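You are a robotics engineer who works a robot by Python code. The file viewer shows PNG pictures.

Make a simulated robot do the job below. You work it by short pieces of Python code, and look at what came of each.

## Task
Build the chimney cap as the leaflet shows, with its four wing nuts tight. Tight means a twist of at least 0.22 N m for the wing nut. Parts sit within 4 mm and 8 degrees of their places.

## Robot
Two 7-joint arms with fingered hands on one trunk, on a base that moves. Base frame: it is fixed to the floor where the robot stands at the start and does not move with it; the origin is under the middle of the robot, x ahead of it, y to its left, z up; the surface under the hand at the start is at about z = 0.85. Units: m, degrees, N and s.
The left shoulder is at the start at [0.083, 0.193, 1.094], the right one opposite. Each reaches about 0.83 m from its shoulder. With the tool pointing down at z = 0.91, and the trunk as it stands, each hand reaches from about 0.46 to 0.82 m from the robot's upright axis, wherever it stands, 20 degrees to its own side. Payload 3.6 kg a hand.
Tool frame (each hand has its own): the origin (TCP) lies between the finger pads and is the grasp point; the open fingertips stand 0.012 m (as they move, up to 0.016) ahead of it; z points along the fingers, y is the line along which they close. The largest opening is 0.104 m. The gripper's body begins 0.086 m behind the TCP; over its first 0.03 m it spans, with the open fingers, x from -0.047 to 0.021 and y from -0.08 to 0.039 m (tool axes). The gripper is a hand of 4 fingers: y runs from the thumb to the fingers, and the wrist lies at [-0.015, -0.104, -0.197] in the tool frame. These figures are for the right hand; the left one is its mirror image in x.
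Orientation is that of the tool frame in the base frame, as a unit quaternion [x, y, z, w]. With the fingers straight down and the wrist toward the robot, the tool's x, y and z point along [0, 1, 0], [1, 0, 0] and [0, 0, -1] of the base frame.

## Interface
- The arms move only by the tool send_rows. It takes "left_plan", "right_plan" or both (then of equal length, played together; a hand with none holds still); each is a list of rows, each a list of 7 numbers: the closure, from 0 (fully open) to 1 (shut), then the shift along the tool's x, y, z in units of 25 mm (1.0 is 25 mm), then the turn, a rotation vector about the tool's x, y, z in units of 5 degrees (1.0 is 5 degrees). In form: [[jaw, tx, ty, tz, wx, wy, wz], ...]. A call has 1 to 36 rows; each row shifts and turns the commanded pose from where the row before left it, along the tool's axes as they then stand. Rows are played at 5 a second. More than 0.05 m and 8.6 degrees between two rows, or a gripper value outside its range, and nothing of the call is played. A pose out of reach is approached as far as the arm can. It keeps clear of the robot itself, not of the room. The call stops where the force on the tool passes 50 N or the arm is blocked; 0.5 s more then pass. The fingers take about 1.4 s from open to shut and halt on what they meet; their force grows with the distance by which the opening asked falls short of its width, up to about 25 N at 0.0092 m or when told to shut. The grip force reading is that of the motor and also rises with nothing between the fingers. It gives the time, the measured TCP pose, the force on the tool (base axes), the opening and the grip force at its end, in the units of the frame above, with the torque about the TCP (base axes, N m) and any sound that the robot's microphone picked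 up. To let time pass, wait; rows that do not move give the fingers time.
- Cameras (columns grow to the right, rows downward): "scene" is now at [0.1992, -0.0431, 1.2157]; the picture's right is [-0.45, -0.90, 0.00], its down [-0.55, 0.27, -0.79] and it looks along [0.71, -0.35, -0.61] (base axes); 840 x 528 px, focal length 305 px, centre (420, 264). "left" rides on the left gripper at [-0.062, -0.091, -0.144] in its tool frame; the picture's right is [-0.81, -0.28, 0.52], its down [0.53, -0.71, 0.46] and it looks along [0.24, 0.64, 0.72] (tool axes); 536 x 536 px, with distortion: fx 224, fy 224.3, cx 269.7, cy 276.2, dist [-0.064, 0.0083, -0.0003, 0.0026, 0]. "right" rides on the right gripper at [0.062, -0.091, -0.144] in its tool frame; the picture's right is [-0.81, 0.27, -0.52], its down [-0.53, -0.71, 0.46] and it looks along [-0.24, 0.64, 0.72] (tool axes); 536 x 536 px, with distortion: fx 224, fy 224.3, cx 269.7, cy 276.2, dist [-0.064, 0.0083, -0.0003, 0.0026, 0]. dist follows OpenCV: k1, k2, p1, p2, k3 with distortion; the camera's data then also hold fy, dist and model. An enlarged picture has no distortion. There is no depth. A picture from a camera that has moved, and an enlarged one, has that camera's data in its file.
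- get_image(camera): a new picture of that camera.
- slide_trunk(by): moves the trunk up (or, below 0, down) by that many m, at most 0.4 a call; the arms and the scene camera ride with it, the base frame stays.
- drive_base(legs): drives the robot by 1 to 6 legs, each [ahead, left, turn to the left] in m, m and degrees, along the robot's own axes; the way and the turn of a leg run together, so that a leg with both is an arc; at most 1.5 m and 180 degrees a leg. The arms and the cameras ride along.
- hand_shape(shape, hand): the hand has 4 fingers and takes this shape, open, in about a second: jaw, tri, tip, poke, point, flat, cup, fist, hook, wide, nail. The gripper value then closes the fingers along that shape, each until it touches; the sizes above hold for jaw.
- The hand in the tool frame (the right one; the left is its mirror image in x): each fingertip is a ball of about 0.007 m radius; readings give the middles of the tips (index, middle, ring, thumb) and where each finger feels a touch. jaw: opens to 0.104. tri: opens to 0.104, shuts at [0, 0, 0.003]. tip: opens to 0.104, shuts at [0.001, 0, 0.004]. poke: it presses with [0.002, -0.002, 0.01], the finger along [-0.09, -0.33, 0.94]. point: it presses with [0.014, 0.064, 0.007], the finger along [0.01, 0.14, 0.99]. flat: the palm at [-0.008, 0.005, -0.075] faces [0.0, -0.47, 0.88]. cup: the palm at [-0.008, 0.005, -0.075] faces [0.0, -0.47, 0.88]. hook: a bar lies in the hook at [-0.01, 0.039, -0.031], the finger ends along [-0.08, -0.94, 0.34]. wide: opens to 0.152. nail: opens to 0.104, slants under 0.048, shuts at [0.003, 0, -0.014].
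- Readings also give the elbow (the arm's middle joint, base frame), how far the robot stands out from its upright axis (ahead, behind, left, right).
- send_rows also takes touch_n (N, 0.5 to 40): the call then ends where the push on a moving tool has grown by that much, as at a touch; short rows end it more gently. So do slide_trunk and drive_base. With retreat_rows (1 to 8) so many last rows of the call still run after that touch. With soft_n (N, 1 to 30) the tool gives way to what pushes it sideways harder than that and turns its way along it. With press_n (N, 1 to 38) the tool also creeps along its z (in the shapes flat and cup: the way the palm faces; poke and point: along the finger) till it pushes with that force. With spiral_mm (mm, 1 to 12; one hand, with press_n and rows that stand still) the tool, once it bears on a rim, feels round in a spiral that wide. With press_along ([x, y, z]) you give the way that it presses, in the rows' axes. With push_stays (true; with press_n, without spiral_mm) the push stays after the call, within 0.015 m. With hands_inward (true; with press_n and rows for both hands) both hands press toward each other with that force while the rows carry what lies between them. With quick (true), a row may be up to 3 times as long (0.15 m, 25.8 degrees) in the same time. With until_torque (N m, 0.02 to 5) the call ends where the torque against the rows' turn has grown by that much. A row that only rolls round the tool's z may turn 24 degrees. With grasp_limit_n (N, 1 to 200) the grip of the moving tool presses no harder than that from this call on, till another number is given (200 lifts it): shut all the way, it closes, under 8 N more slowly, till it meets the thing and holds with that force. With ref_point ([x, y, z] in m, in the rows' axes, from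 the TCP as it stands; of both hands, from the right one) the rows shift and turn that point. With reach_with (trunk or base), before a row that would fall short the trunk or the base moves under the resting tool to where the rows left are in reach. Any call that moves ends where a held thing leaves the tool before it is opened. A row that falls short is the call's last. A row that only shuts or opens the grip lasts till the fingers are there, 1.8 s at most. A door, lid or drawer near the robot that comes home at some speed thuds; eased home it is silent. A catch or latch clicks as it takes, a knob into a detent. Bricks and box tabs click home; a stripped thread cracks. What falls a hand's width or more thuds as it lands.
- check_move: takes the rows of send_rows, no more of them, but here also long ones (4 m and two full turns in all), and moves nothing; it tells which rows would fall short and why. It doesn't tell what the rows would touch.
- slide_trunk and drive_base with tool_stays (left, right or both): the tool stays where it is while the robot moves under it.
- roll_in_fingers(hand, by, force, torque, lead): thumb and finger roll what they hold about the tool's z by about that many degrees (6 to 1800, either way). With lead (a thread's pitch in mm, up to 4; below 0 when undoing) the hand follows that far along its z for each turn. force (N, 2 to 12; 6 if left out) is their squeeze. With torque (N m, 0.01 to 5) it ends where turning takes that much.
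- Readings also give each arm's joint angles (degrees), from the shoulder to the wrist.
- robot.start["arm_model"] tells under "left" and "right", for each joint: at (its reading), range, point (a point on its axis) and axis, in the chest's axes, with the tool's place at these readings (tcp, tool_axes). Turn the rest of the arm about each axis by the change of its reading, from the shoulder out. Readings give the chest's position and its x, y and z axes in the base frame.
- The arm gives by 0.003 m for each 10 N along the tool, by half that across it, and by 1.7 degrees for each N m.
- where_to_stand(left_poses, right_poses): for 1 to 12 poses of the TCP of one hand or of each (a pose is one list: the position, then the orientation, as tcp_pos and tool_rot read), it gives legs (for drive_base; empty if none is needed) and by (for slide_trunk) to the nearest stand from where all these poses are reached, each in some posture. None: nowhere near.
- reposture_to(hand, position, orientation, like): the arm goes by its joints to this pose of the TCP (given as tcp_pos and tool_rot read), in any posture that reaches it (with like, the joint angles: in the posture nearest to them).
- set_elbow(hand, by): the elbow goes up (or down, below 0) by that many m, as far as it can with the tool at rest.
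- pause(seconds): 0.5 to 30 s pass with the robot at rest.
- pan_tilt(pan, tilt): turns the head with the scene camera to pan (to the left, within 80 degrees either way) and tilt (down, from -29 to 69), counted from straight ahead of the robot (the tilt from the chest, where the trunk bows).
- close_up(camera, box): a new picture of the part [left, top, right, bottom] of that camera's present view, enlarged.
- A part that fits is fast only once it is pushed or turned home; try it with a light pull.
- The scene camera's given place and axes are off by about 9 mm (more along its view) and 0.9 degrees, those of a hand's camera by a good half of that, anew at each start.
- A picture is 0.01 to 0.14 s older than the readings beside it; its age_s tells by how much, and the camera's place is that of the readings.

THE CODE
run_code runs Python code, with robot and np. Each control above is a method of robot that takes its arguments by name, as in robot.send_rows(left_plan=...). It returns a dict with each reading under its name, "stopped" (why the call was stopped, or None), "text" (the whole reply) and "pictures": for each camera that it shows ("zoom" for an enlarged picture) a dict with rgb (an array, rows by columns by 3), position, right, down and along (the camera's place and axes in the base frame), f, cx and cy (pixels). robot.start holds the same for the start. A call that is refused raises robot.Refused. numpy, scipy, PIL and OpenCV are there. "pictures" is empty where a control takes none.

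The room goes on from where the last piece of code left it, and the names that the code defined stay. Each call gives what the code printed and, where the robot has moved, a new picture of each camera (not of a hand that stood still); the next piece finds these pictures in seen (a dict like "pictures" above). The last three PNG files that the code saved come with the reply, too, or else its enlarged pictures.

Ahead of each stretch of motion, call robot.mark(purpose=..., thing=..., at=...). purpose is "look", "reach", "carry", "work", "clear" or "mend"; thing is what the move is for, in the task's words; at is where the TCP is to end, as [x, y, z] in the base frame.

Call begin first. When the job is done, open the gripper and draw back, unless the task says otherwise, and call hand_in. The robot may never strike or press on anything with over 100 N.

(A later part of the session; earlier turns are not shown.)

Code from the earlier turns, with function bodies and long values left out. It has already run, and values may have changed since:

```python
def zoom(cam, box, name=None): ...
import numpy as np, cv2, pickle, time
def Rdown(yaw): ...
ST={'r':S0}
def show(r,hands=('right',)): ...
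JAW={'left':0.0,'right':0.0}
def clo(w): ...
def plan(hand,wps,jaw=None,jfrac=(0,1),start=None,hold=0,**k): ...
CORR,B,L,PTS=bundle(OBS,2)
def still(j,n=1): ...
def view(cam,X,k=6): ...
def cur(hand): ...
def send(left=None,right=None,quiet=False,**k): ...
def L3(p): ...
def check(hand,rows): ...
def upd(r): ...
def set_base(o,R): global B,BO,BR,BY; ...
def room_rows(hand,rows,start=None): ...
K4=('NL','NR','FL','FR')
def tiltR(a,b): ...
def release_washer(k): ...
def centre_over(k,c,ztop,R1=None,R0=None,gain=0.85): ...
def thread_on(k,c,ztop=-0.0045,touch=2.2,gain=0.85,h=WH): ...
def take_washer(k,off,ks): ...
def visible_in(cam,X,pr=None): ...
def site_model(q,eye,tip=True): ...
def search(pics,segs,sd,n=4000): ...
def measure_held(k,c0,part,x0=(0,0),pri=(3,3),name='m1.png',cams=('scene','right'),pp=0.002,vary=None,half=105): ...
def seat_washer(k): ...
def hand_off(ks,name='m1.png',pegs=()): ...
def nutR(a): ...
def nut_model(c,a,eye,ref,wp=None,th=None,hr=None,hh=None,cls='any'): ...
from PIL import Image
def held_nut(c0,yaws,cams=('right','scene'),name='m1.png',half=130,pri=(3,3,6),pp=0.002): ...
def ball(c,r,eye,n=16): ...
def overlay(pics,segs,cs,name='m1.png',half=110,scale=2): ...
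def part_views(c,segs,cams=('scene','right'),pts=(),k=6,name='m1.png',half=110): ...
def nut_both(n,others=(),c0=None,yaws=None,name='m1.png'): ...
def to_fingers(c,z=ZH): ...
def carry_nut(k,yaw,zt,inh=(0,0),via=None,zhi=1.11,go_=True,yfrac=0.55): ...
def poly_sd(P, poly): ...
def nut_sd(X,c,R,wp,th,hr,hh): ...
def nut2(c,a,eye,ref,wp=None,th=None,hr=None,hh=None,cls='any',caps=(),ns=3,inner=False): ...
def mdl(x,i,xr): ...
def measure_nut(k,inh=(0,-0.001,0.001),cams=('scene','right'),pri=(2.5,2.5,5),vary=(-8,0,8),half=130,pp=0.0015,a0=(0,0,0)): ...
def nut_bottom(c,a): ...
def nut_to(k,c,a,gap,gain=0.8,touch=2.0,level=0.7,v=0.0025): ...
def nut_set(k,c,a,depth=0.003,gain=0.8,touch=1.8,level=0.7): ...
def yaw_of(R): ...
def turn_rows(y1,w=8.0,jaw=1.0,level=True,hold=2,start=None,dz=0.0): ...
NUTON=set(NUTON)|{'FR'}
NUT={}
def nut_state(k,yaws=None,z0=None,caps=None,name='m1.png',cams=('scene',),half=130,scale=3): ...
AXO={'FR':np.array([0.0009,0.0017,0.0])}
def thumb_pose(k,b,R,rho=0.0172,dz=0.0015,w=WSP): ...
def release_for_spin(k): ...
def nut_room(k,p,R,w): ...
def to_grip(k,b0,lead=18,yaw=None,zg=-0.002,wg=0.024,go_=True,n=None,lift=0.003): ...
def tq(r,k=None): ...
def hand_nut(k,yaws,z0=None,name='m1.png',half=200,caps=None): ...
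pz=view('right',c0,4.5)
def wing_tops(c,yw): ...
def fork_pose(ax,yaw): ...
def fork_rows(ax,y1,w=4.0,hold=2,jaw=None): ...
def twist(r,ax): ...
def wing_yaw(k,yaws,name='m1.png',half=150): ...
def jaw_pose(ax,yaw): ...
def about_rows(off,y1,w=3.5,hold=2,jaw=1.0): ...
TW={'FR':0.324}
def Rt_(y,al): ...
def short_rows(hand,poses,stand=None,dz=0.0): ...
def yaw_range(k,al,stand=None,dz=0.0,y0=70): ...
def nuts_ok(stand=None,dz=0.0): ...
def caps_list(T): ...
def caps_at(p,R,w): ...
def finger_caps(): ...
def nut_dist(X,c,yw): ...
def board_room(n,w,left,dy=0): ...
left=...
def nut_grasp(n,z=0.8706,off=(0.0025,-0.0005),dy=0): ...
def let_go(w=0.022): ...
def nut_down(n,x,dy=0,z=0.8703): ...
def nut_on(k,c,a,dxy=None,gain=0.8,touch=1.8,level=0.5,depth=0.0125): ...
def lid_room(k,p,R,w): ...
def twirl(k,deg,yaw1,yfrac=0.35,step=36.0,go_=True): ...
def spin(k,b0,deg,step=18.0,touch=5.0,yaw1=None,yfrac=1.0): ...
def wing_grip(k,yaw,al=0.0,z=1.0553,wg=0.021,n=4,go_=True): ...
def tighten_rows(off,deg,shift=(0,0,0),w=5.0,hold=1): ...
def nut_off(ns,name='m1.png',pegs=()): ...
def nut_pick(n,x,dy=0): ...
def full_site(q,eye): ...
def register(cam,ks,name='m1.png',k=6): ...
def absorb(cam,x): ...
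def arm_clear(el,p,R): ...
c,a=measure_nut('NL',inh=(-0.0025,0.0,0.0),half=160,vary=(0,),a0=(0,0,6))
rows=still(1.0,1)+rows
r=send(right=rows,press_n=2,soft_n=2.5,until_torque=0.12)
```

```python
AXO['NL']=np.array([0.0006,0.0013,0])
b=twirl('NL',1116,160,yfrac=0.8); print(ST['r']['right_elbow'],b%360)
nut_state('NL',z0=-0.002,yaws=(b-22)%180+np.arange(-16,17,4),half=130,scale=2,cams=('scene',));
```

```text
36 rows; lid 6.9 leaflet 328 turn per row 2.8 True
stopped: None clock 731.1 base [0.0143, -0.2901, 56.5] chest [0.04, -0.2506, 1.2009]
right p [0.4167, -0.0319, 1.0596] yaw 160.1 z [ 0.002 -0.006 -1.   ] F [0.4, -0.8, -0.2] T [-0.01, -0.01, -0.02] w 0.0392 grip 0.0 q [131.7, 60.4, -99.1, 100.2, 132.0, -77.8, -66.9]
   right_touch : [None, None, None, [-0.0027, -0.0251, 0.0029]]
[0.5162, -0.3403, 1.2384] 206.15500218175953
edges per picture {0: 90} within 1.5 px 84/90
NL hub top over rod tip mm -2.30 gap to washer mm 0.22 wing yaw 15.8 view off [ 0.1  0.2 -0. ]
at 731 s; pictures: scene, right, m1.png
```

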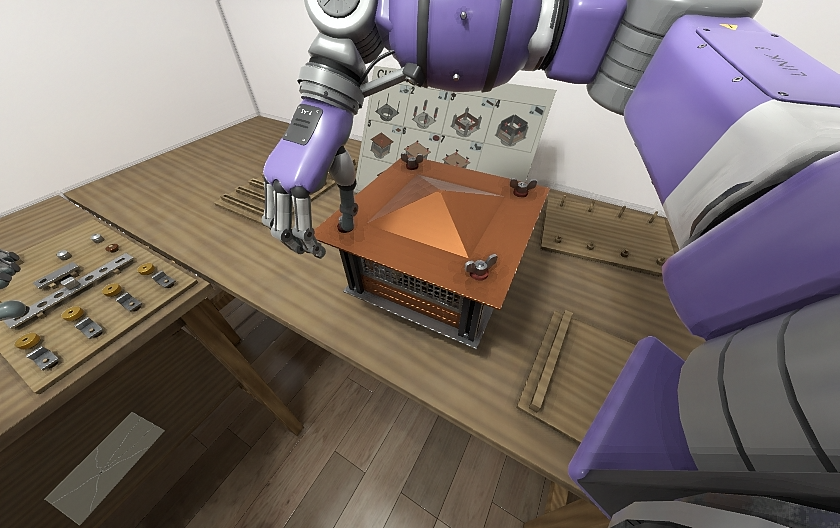

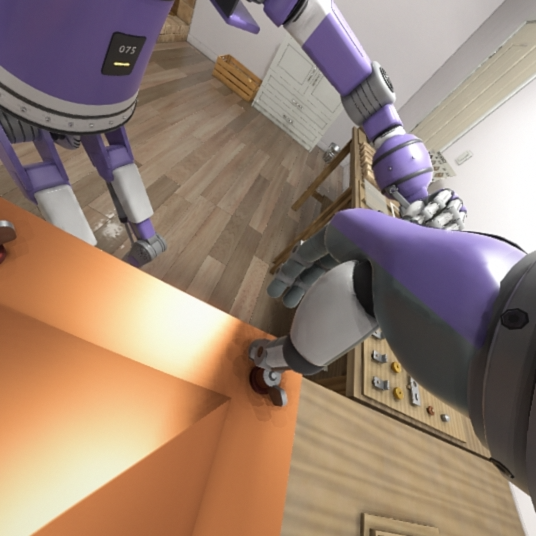

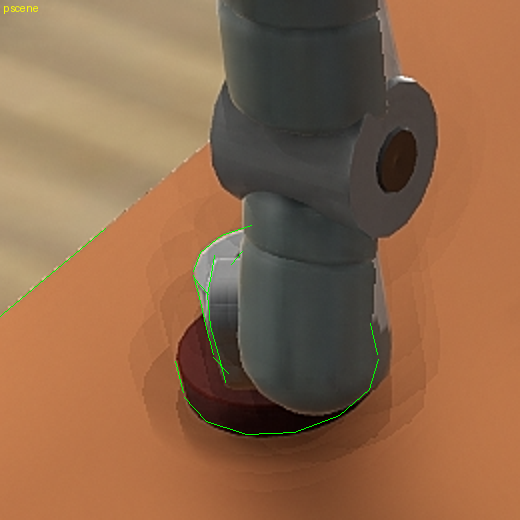

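```python
r,b=spin('NL',b+5,350,touch=4.6,yaw1=172); print(r['right_elbow'])
nut_state('NL',z0=-0.003,yaws=(b-27)%180+np.arange(-16,17,4),half=130,scale=2,cams=('scene','left')); print('twist %.3f'%twist(r,PTS['tNL']+AXO['NL']))
```

```text
20 rows, lid 8.6
stopped: stopped in row 19 (right hand): the force on the tool changed by as much as was asked; the commanded pose now lies on the row's line, as far along as the tool got clock 736.2 base [0.0143, -0.2901, 56.5] chest [0.0395, -0.2516, 1.2043]
right p [0.4308, -0.0449, 1.06] yaw 170.8 z [ 0.006 -0.    -1.   ] F [2.8, -1.3, -0.4] T [0.02, 0.0, -0.02] w 0.0392 grip 0.0 q [128.7, 59.5, -96.4, 96.1, 132.9, -86.0, -78.0]
   right_touch : [None, None, None, [0.0011, -0.0199, 0.0028]]
   stopped in row 19 (right hand) : the force on the tool changed by as much as was asked; the commanded pose now lies on the row's line, as far along as the tool got
thumb at bearing -97, radius 22.6, height -0.1
[0.5211, -0.3355, 1.234]
edges per picture {0: 113, 1: 101} within 1.5 px 197/214
NL hub top over rod tip mm -2.61 gap to washer mm -0.09 wing yaw 61.5 view off [-0.2  0.  -0.4  0.5  0.5 -0.2]
twist 0.058
at 736 s; pictures: scene, right, m1.png
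```

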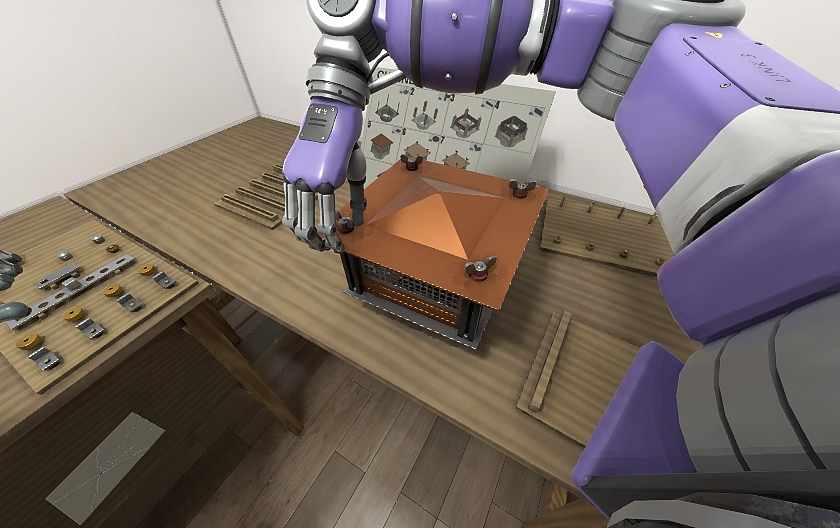

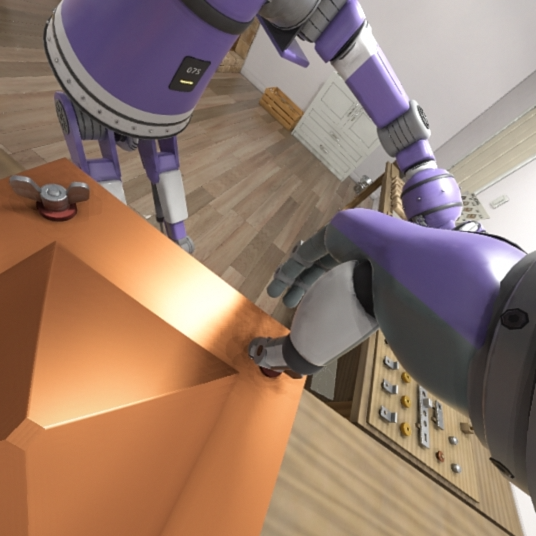

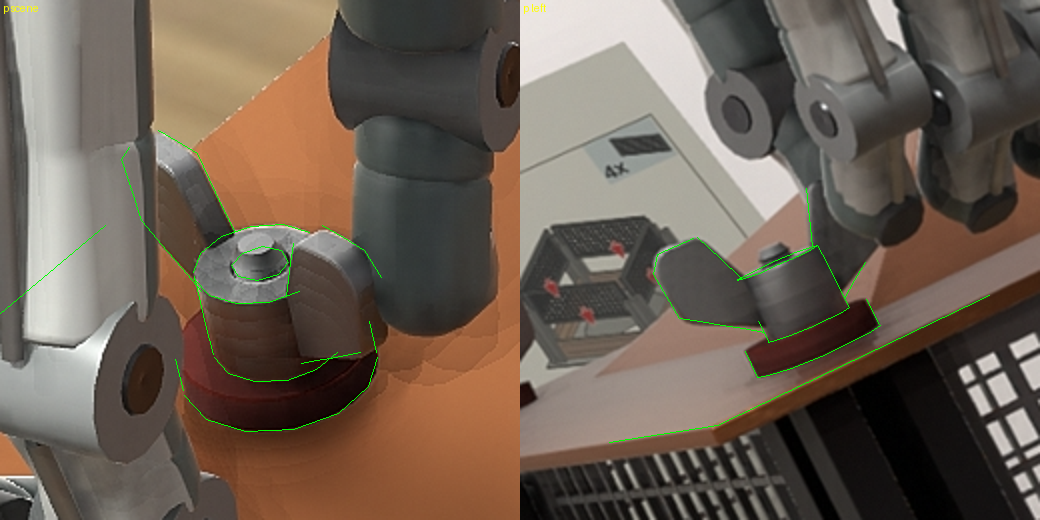

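```python
NUT['NL']=(-0.0026,60.0); AXO['NL']=np.array([0.0003,0.0008,0])
r=wing_grip('NL',150,al=0,z=1.0548,n=5); print(r['right_elbow'])
part_views(PTS['tNL'],[],cams=('scene','right','left'),half=130);
```

```text
[[5 6 8 5 4]
 [3 5 9 9 9]
 [9 7 4 3 1]]
stopped: None clock 738.7 base [0.0143, -0.2901, 56.5] chest [0.0392, -0.2521, 1.2043]
right p [0.4521, -0.0424, 1.0561] yaw 149.9 z [-0.     0.004 -1.   ] F [2.7, -3.0, 4.6] T [0.0, 0.04, 0.03] w 0.0129 grip 14.7 q [128.6, 65.7, -96.1, 99.3, 128.6, -76.2, -62.8]
   right_mean force : [3.79, -3.64, 2.86]
   right_touch : [[0.0046, 0.0036, 0.0023], [-0.013, 0.0065, 0.0044], None, [0.0019, -0.0005, -0.0003]]
[[0.0055, 0.0083, 0.002], [-0.0107, 0.0121, 0.0029], [-0.0283, 0.0086, 0.0004], [0.0024, -0.0066, 0.0003]] twist 0.097
[0.5185, -0.3655, 1.2257]
at 739 s; pictures: scene, right, m1.png
```

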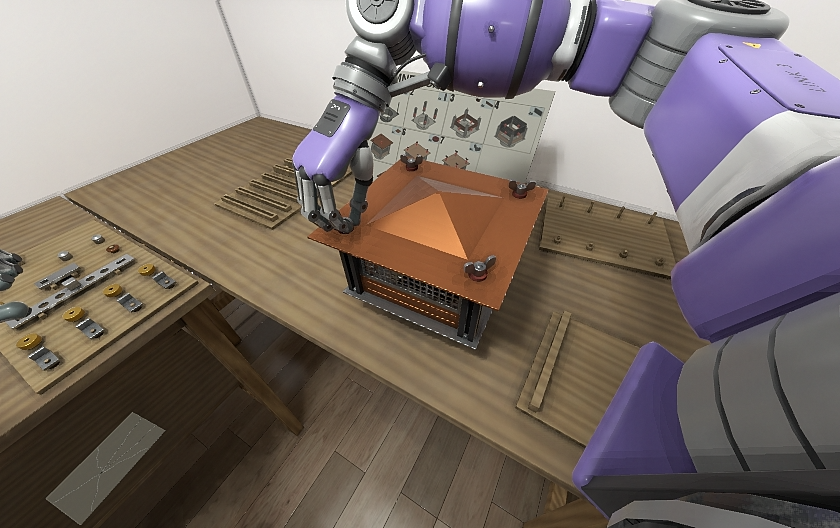

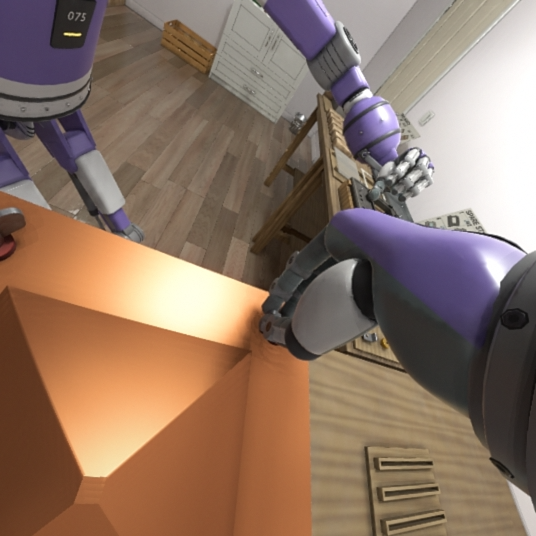

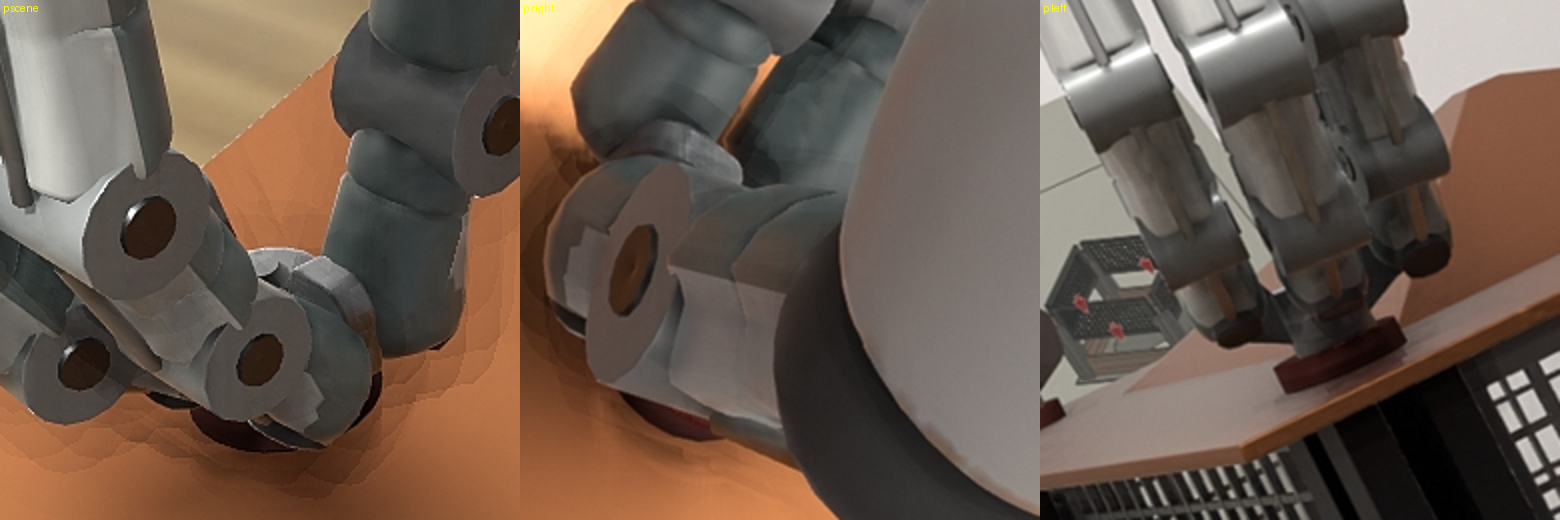

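```python
p,R=cur('right'); rows,ax=tighten_rows((-0.0140,0.0005,0),162,shift=R@np.array([0,-0.0004,0.0]),hold=2); print(len(rows),ax,room_rows('right',rows).min(1)); assert check('right',rows)
r=send(right=rows,until_torque=0.44,grasp_limit_n=22); print(r['right_fingertips'],r['right_elbow'],'twist %.3f'%twist(r,ax))
nut_state('NL',z0=-0.003,yaws=np.arange(70,125,5),half=130,scale=2,cams=('scene','left'));
```

```text
36 [ 0.4581 -0.0298  1.0551] [  5   7 320 469]
stopped: None clock 748.0 base [0.0143, -0.2901, 56.5] chest [0.0394, -0.2511, 1.2044]
right p [0.458, -0.0148, 1.0566] yaw -11.4 z [-0.004  0.002 -1.   ] F [-2.1, -4.6, 4.8] T [-0.05, -0.05, 0.4] w 0.0083 grip 22.2 q [143.8, 42.0, -112.6, 115.9, 81.6, -105.2, 134.8]
   right_mean force : [-2.04, -4.15, 4.64]
   right_touch : [[0.0045, 0.0004, 0.0018], [-0.0138, 0.0096, 0.0049], [-0.0286, 0.0081, 0.0018], [0.0011, -0.0034, 0.0009]]
[[0.0051, 0.005, 0.0017], [-0.0102, 0.0135, 0.0024], [-0.0279, 0.0115, 0.0025], [0.0006, -0.0078, 0.0005]] [0.4907, -0.2562, 1.3049] twist 0.431
edges per picture {0: 161, 1: 85} within 1.5 px 226/246
NL hub top over rod tip mm -2.78 gap to washer mm -0.26 wing yaw 91.7 view off [-0.  -0.  -0.2  0.6  1.  -0.4]
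at 748 s; pictures: scene, right, m1.png
```

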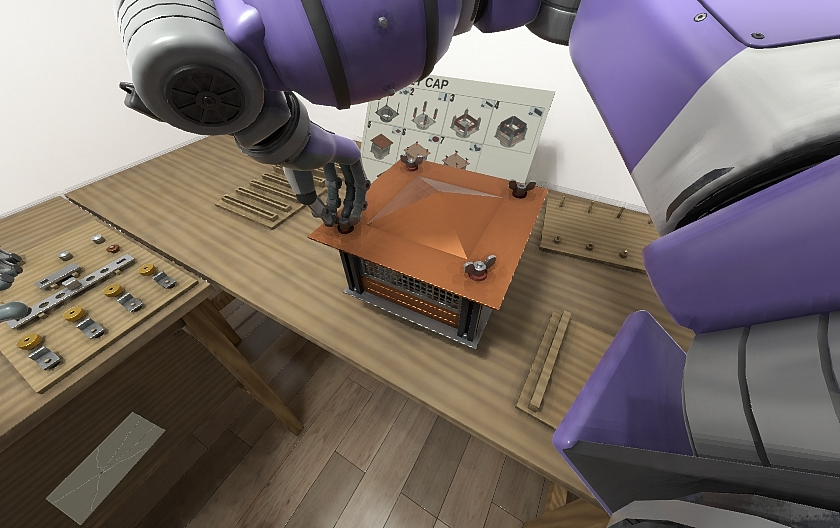

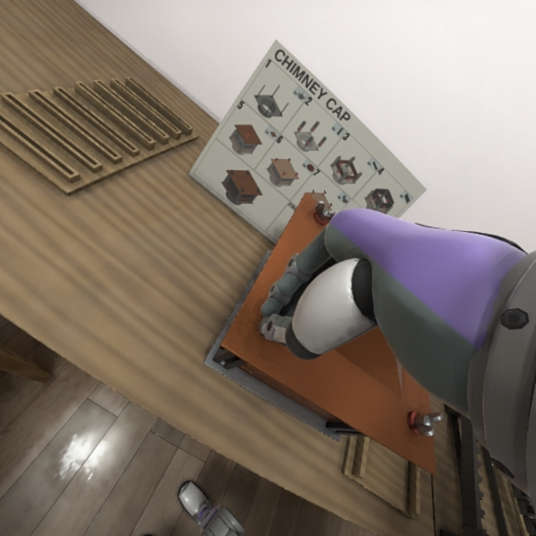

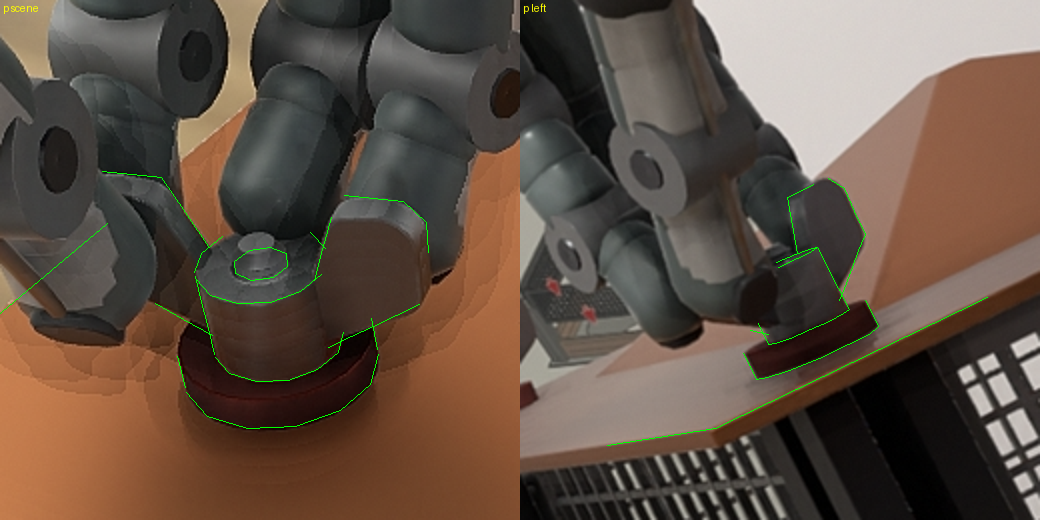

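```python
TW['NL']=0.43
p,R=cur('right'); g=np.array([0.56,-0.47,1.12]); JAW['right']=clo(0.022)
wps=[(np.r_[p[:2],1.135],R),(np.array([0.54,-0.26,1.14]),Rdown(5)),(g,Rdown(10))]
rows=still(clo(0.022),1)+plan('right',wps,jaw=0.0,jfrac=(0.3,0.9),v=0.036,acc=0.008,blend=[0.03,0.06,0],hold=1); rm=room_rows('right',rows); print(len(rows),rm[0][4:].min(),rm[1][6:].min(),rm[2].min(),rm[3].min())
assert check('right',rows) and rm[[2,3]].min()>15 and rm[0][4:].min()>8
jl=JAW['left']; left=[[float(jl*(1-np.clip((i/len(rows)-0.3)/0.6,0,1))),0,0,0,0,0,0] for i in range(len(rows))]
robot.mark(purpose='clear',thing='chimney cap',at=L3(g))
r=send(left=left,right=rows); print(r['right_elbow'])
old={k:v for k,v in NUT.items()}
for k in K4: nut_state(k,yaws=old[k][1]+np.arange(-10,11,5),caps=[],half=60,scale=1,name='tmp_%s.jpg'%k)
print({k:round(NUT[k][1]-old[k][1],1) for k in K4})
pz=zoom('scene',[290,120,590,360]); Image.fromarray(pz['rgb']).resize((1500,int(1500*pz['rgb'].shape[0]/pz['rgb'].shape[1])),Image.LANCZOS).save('s.png')
pz=view('left',np.r_[BO[:2],0.98],3); Image.fromarray(pz['rgb']).resize((1072,1072),Image.LANCZOS).save('l.png')
```

```text
22 40 73 235 200
CHECK: right hand would fall short: row 11, 12, 13, 14, 15, 16, 17, 18, 19, 20 (row 11: joint 1, 6 at its end (1 is at the shoulder); short by 0.011 m and 1.0 degrees; another posture of the arm reaches the last pose; with reach_with the robot looks for a place from which the rows are in reach)
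Traceback (most recent call last):
  File "code324", line 5, in <module>
    assert check('right',rows) and rm[[2,3]].min()>15 and rm[0][4:].min()>8
           ^^^^^^^^^^^^^^^^^^^^^^^^^^^^^^^^^^^^^^^^^^^^^^^^^^^^^^^^^^^^^^^^
AssertionError
at 748 s; pictures: scene
```

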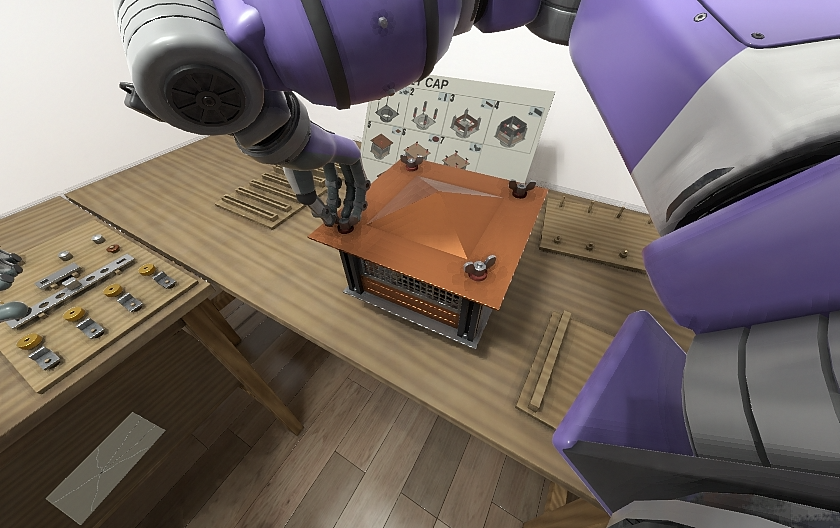

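```python
def retreat(g,yaw,al,mid,zup=1.115):
    p,R=cur('right'); wps=[(np.r_[p[:2],zup],Rt_(yaw_of(R)+8,al*0.15)),(np.array(mid),Rt_(yaw*0.8,al*0.7)),(np.array(g),Rt_(yaw,al))]
    return still(clo(0.022),1)+plan('right',wps,jaw=0.0,jfrac=(0.3,0.9),v=0.034,acc=0.008,blend=[0.022,0.06,0],hold=1)
for g,yaw,al,mid in [((0.56,-0.47,1.13),40,-30,(0.55,-0.24,1.15)),((0.62,-0.47,1.14),40,-40,(0.58,-0.24,1.16)),((0.60,-0.45,1.12),60,-15,(0.56,-0.22,1.14)),((0.56,-0.45,1.13),80,0,(0.54,-0.22,1.14)),((0.42,0.06,1.17),50,-30,(0.44,0.0,1.15))]:
    rows=retreat(g,yaw,al,mid); rm=room_rows('right',rows); print(g,yaw,al,len(rows),rm[0][4:].min(),rm[1][6:].min(),rm[2].min(),rm[3].min(),check('right',rows))
```

```text
CHECK: right hand would fall short: row 10, 11, 12, 13, 14, 15, 16, 17, 18, 19, 20, 21 (row 10: joint 4 at its end (1 is at the shoulder); short by 0.034 m and 6.0 degrees; another posture of the arm reaches the last pose; with reach_with the robot looks for a place from which the rows are in reach)
(0.56, -0.47, 1.13) 40 -30 22 40 74 233 198 False
CHECK: right hand would fall short: row 10, 11, 12, 13, 14, 15, 16, 17, 18, 19, 20, 21, 22 (row 10: joint 4 at its end (1 is at the shoulder); short by 0.026 m and 4.0 degrees; another posture of the arm reaches the last pose; with reach_with the robot looks for a place from which the rows are in reach)
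(0.62, -0.47, 1.14) 40 -40 23 43 70 203 182 False
(0.6, -0.45, 1.12) 60 -15 23 35 65 199 221 True
(0.56, -0.45, 1.13) 80 0 25 34 58 226 217 True
(0.42, 0.06, 1.17) 50 -30 17 62 58 331 494 True
at 748 s; pictures: scene
```

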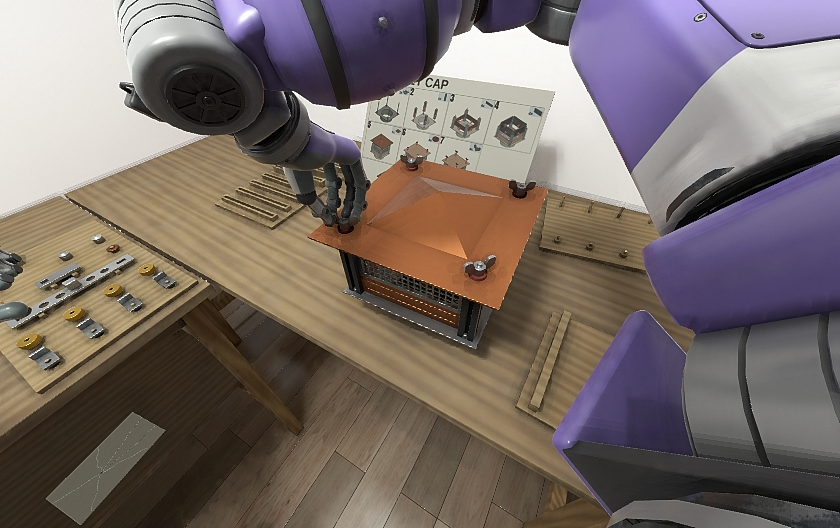

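```python
g=(0.60,-0.45,1.13); rows=retreat(g,65,-10,(0.56,-0.22,1.14)); assert check('right',rows)
jl=JAW['left']; left=[[float(jl*(1-np.clip((i/len(rows)-0.3)/0.6,0,1))),0,0,0,0,0,0] for i in range(len(rows))]
robot.mark(purpose='clear',thing='chimney cap',at=list(g))
r=send(left=left,right=rows); print(r['right_elbow'])
old={k:v for k,v in NUT.items()}
for k in K4: nut_state(k,yaws=old[k][1]+np.arange(-10,11,5),caps=[],half=60,scale=1,name='tmp_%s.jpg'%k)
print({k:round(NUT[k][1]-old[k][1],1) for k in K4})
pz=zoom('scene',[260,125,640,364]); Image.fromarray(pz['rgb']).resize((1680,1056),Image.LANCZOS).save('s.png')
pz=view('left',np.r_[BO[:2],0.98],3); Image.fromarray(pz['rgb']).resize((1072,1072),Image.LANCZOS).save('l.png')
pz=view('right',np.r_[BO[:2],0.98],1.8); Image.fromarray(pz['rgb']).resize((1072,1072),Image.LANCZOS).save('r.png')
```

```text
stopped: None clock 755.0 base [0.0143, -0.29, 56.5] chest [0.0386, -0.25, 1.2023]
left p [0.2481, 0.1938, 1.0944] yaw -33.6 z [ 0.623 -0.683 -0.383] F [-0.1, 0.0, 0.5] T [-0.01, 0.02, 0.03] w 0.0962 grip 0.0 q [106.0, 38.8, -95.6, 60.5, 15.9, 82.7, 78.5]
right p [0.5996, -0.4519, 1.1265] yaw 64.9 z [ 0.072  0.16  -0.985] F [-0.5, -1.4, 0.2] T [-0.02, 0.0, 0.02] w 0.1015 grip 0.1 q [146.3, 128.9, -71.9, 98.8, 106.6, -96.5, -33.4]
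[0.3414, -0.6159, 1.1129]
edges per picture {0: 195} within 1.5 px 176/195
NL hub top over rod tip mm -3.31 gap to washer mm -0.80 wing yaw 92.9 view off [ 0.  -0.  -0.1]
edges per picture {0: 207} within 1.5 px 187/207
NR hub top over rod tip mm -3.04 gap to washer mm -0.37 wing yaw 122.9 view off [-0.2  0.3  0.2]
edges per picture {0: 125} within 1.5 px 117/125
FL hub top over rod tip mm -3.08 gap to washer mm -0.50 wing yaw 89.8 view off [ 0.  -0.2 -0.1]
edges per picture {0: 160} within 1.5 px 144/160
FR hub top over rod tip mm -2.90 gap to washer mm -0.30 wing yaw 95.7 view off [-0.1 -0.2  0. ]
{'NL': np.float64(1.2), 'NR': np.float64(0.5), 'FL': np.float64(0.5), 'FR': np.float64(1.1)}
at 765 s; pictures: scene, right, left, s.png, l.png, r.png
```

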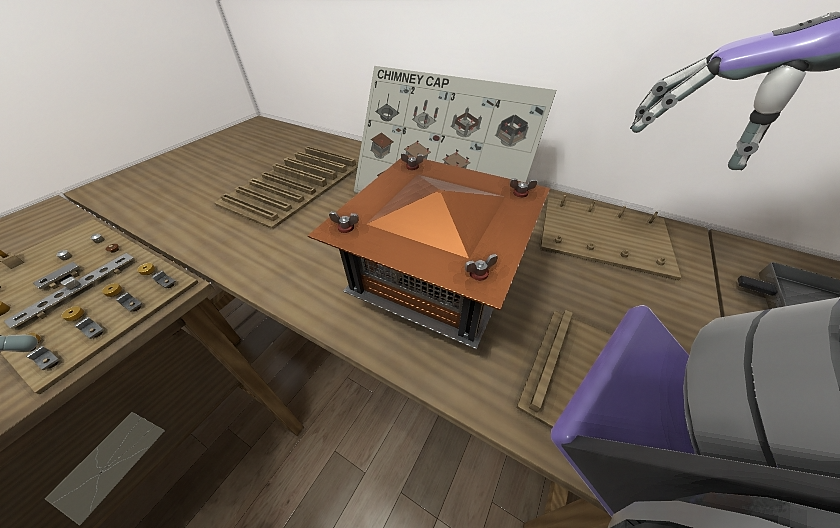

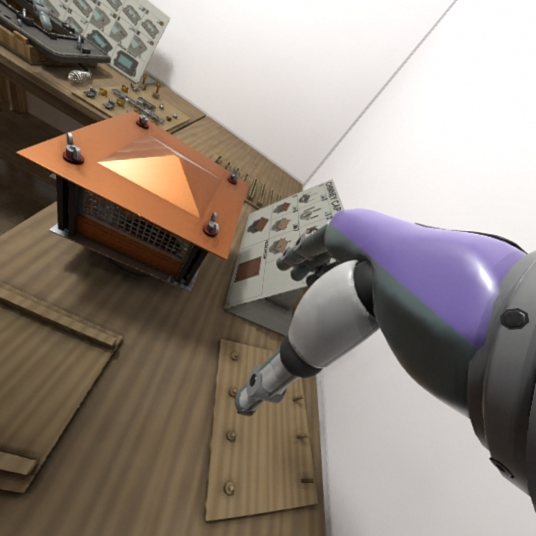

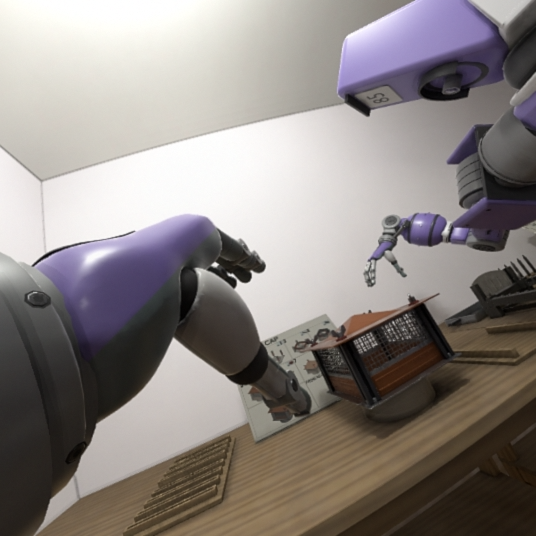

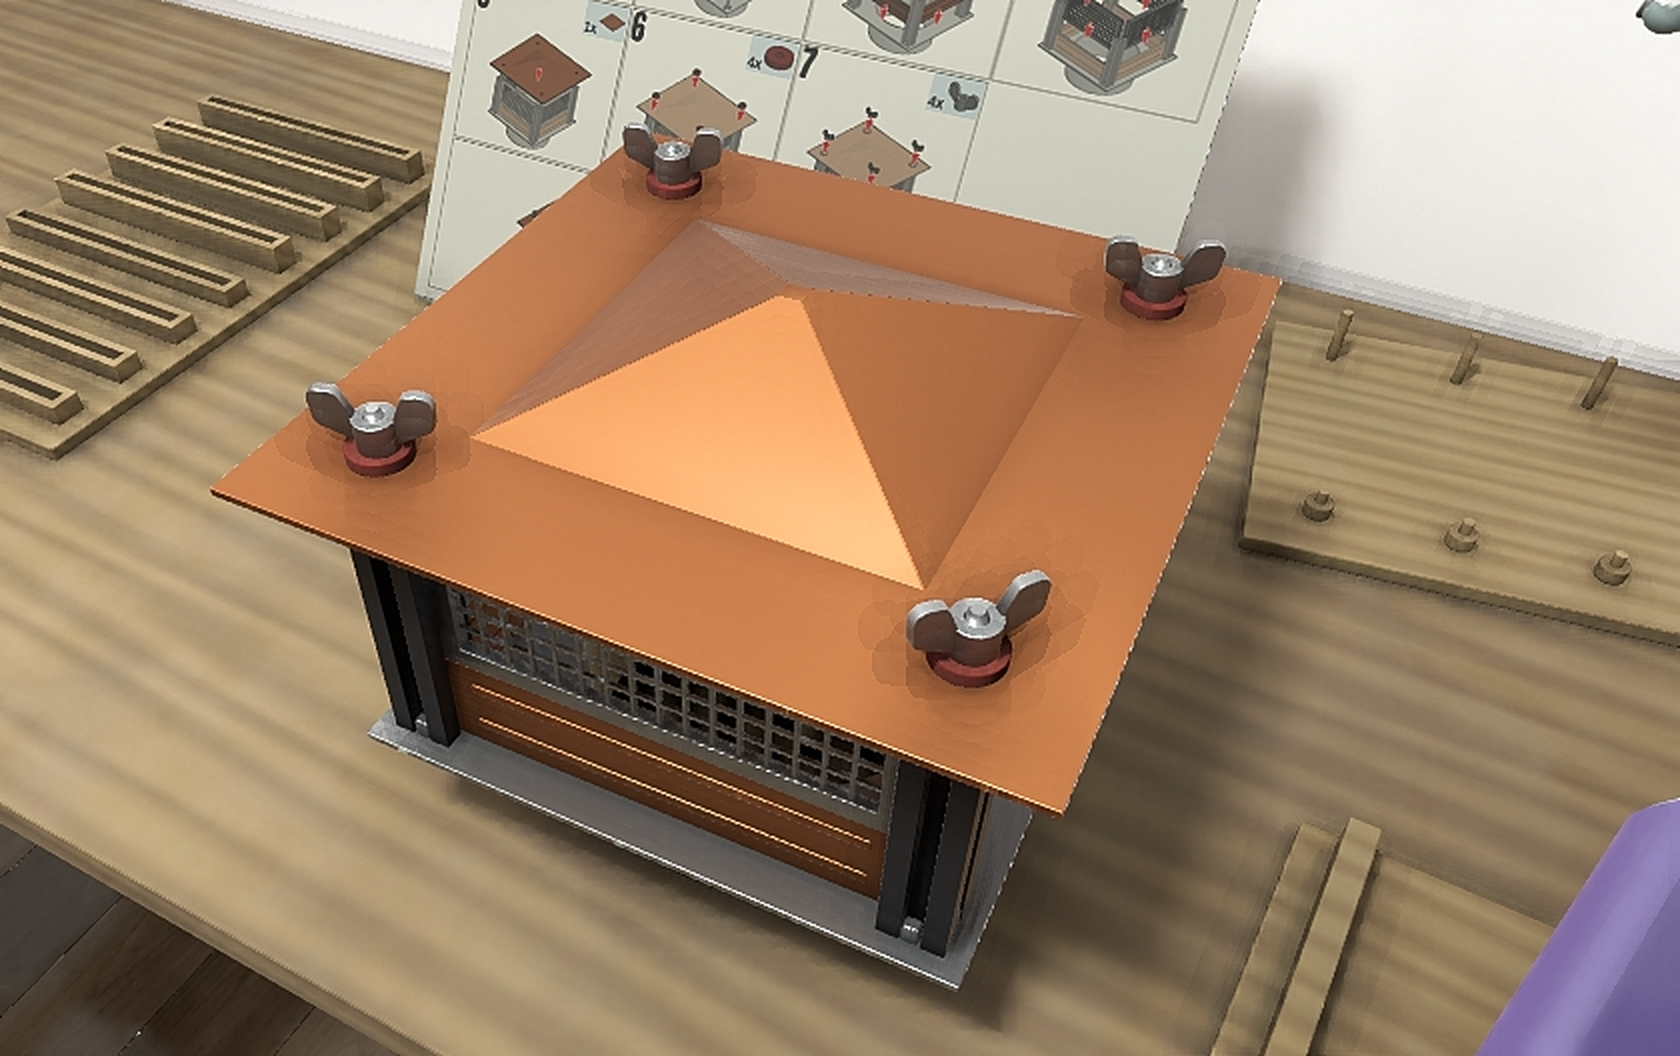

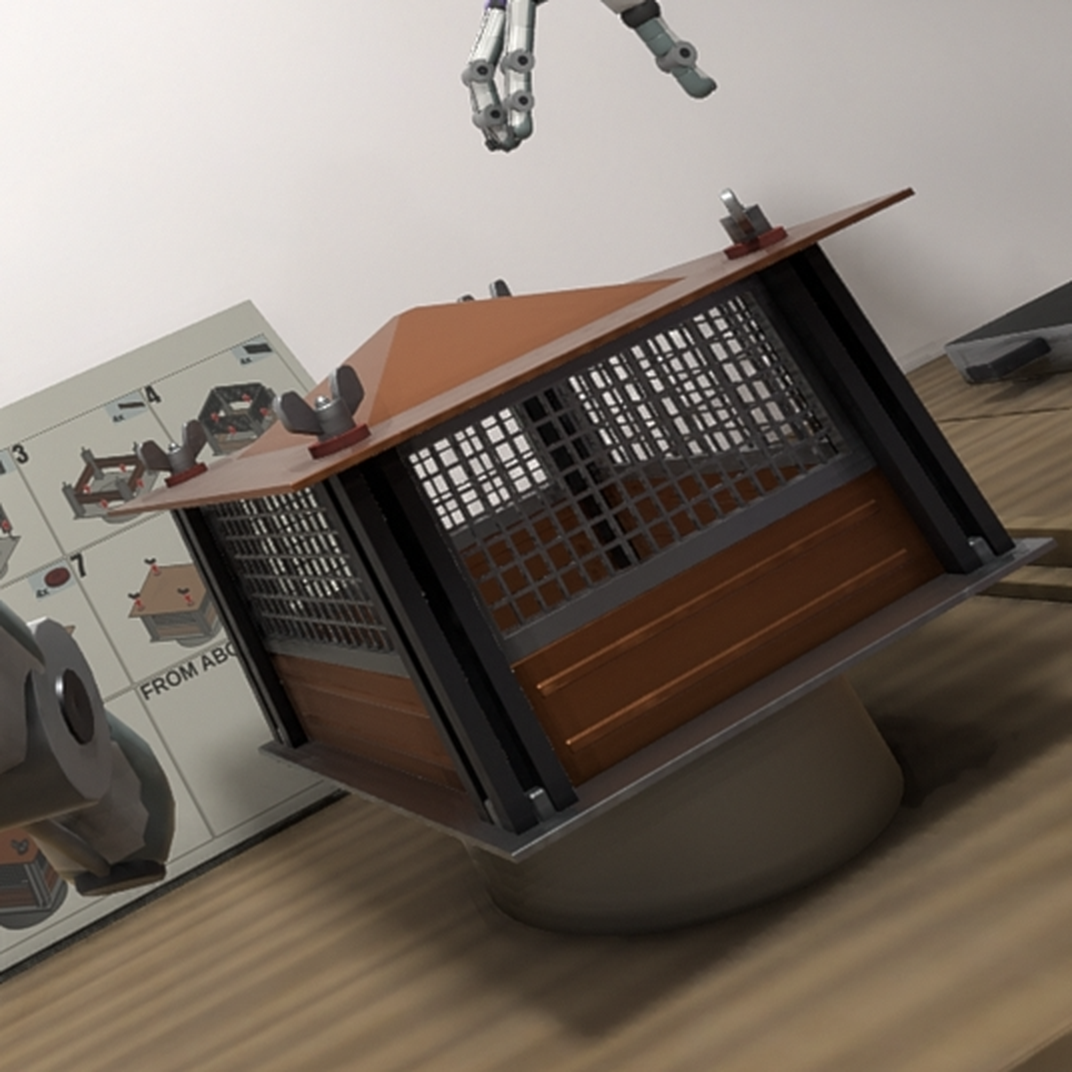

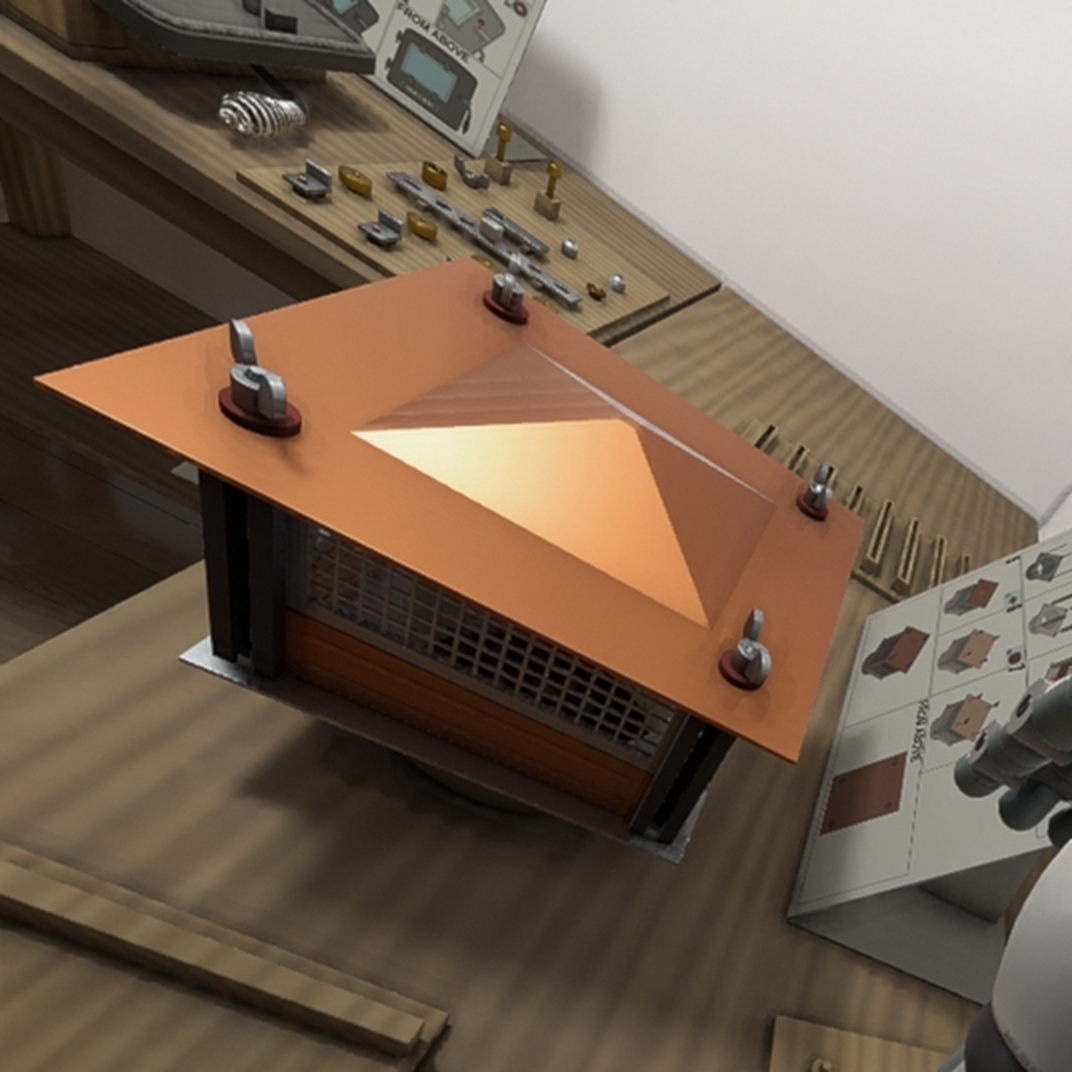

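```python
r=upd(robot.pause(seconds=2.0)); show(r,('right','left')); print([l for l in r['text'].split('\n') if 'touch' in l or 'sound' in l])
old={k:v for k,v in NUT.items()}
for k in K4: nut_state(k,yaws=[old[k][1]],caps=[],half=60,scale=1,name='tmp_%s.jpg'%k)
print({k:round(float(NUT[k][1]-old[k][1]),1) for k in K4})
xs=register('scene',K4)
```

```text
stopped: None clock 768.5 base [0.0143, -0.29, 56.5] chest [0.0386, -0.2501, 1.2023]
right p [0.5995, -0.4519, 1.1264] yaw 64.8 z [ 0.073  0.161 -0.984] F [-0.2, -0.3, 0.0] T [0.01, 0.04, -0.02] w 0.1015 grip 0.1 q [146.3, 128.9, -71.9, 98.9, 106.6, -96.5, -33.3]
left p [0.2482, 0.1938, 1.0945] yaw -33.9 z [ 0.62  -0.686 -0.382] F [-0.3, -0.6, 0.1] T [-0.02, -0.02, -0.01] w 0.0962 grip 0.0 q [106.0, 38.8, -95.6, 60.5, 15.9, 82.7, 78.5]
[]
edges per picture {0: 195} within 1.5 px 177/195
NL hub top over rod tip mm -3.30 gap to washer mm -0.78 wing yaw 93.1 view off [-0.  0. -0.]
edges per picture {0: 208} within 1.5 px 184/208
NR hub top over rod tip mm -3.03 gap to washer mm -0.36 wing yaw 122.9 view off [-0.1  0.3  0.2]
edges per picture {0: 127} within 1.5 px 117/127
FL hub top over rod tip mm -3.09 gap to washer mm -0.51 wing yaw 89.8 view off [-0.  -0.3 -0.1]
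edges per picture {0: 160} within 1.5 px 146/160
FR hub top over rod tip mm -2.90 gap to washer mm -0.31 wing yaw 95.7 view off [-0.1 -0.2  0. ]
{'NL': 0.2, 'NR': -0.0, 'FL': 0.0, 'FR': -0.1}
edges per picture {0: 161, 1: 167, 2: 110, 3: 131} within 1.5 px 501/569
scene cap seems shifted mm [-0.09  0.03  0.01] turned [-0.01  0.02 -0.02]
at 775 s; pictures: scene, m1.png
```

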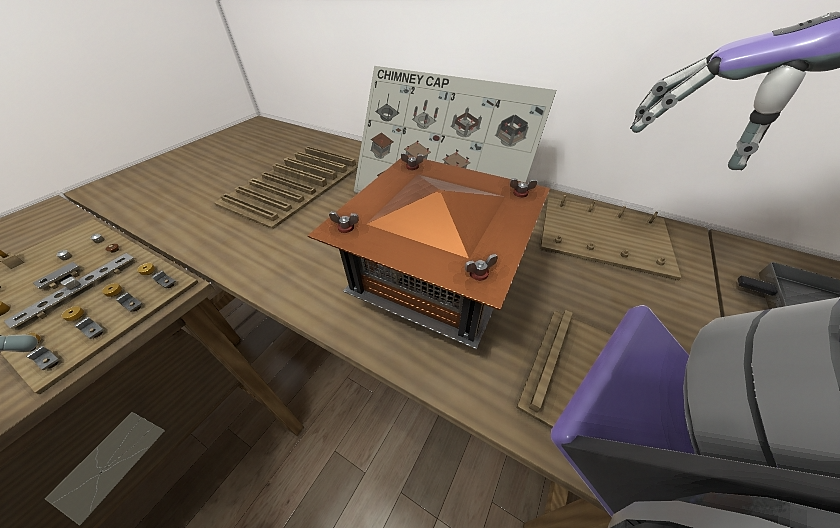

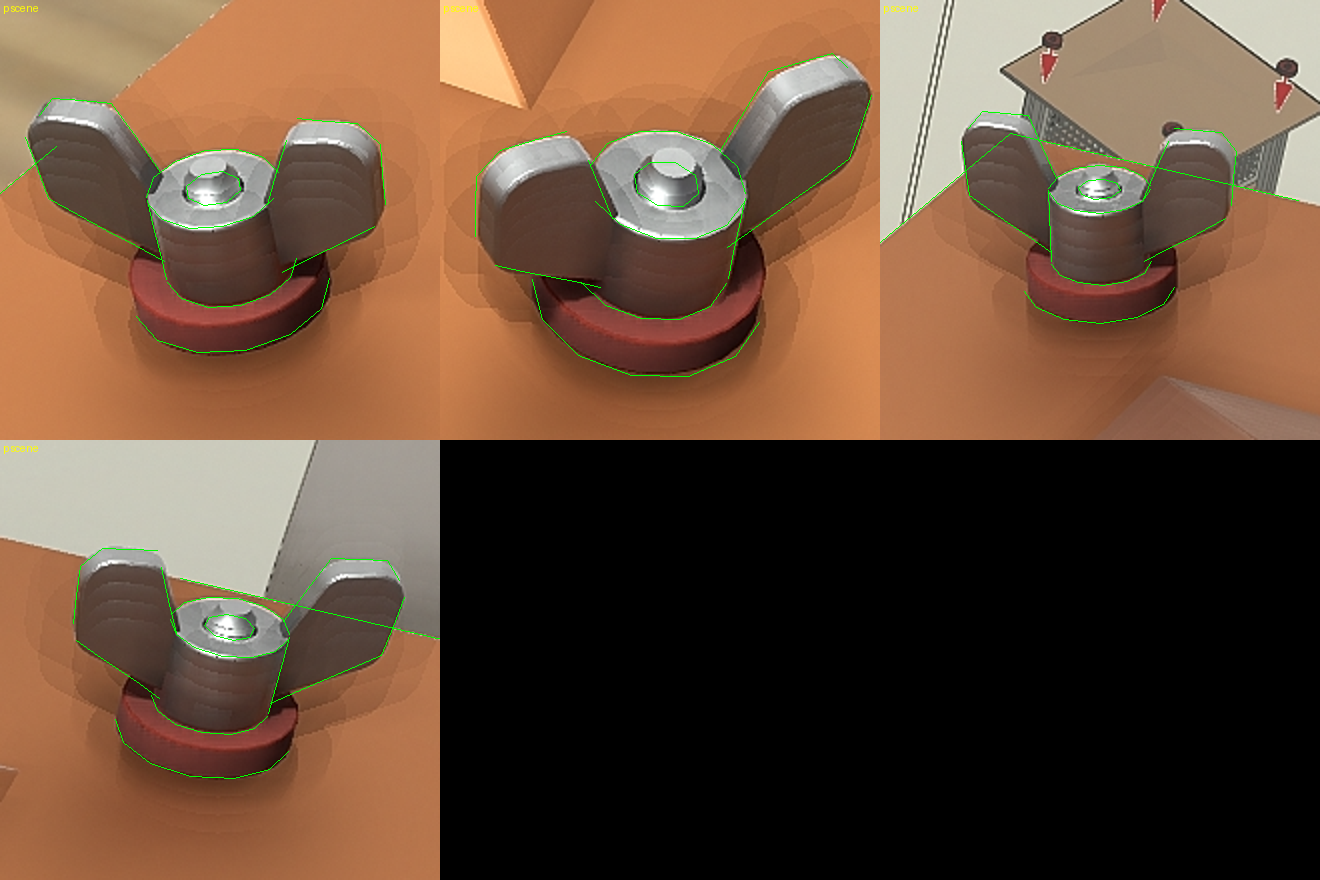

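Request:
hand_in()

```text
Handed in.
```

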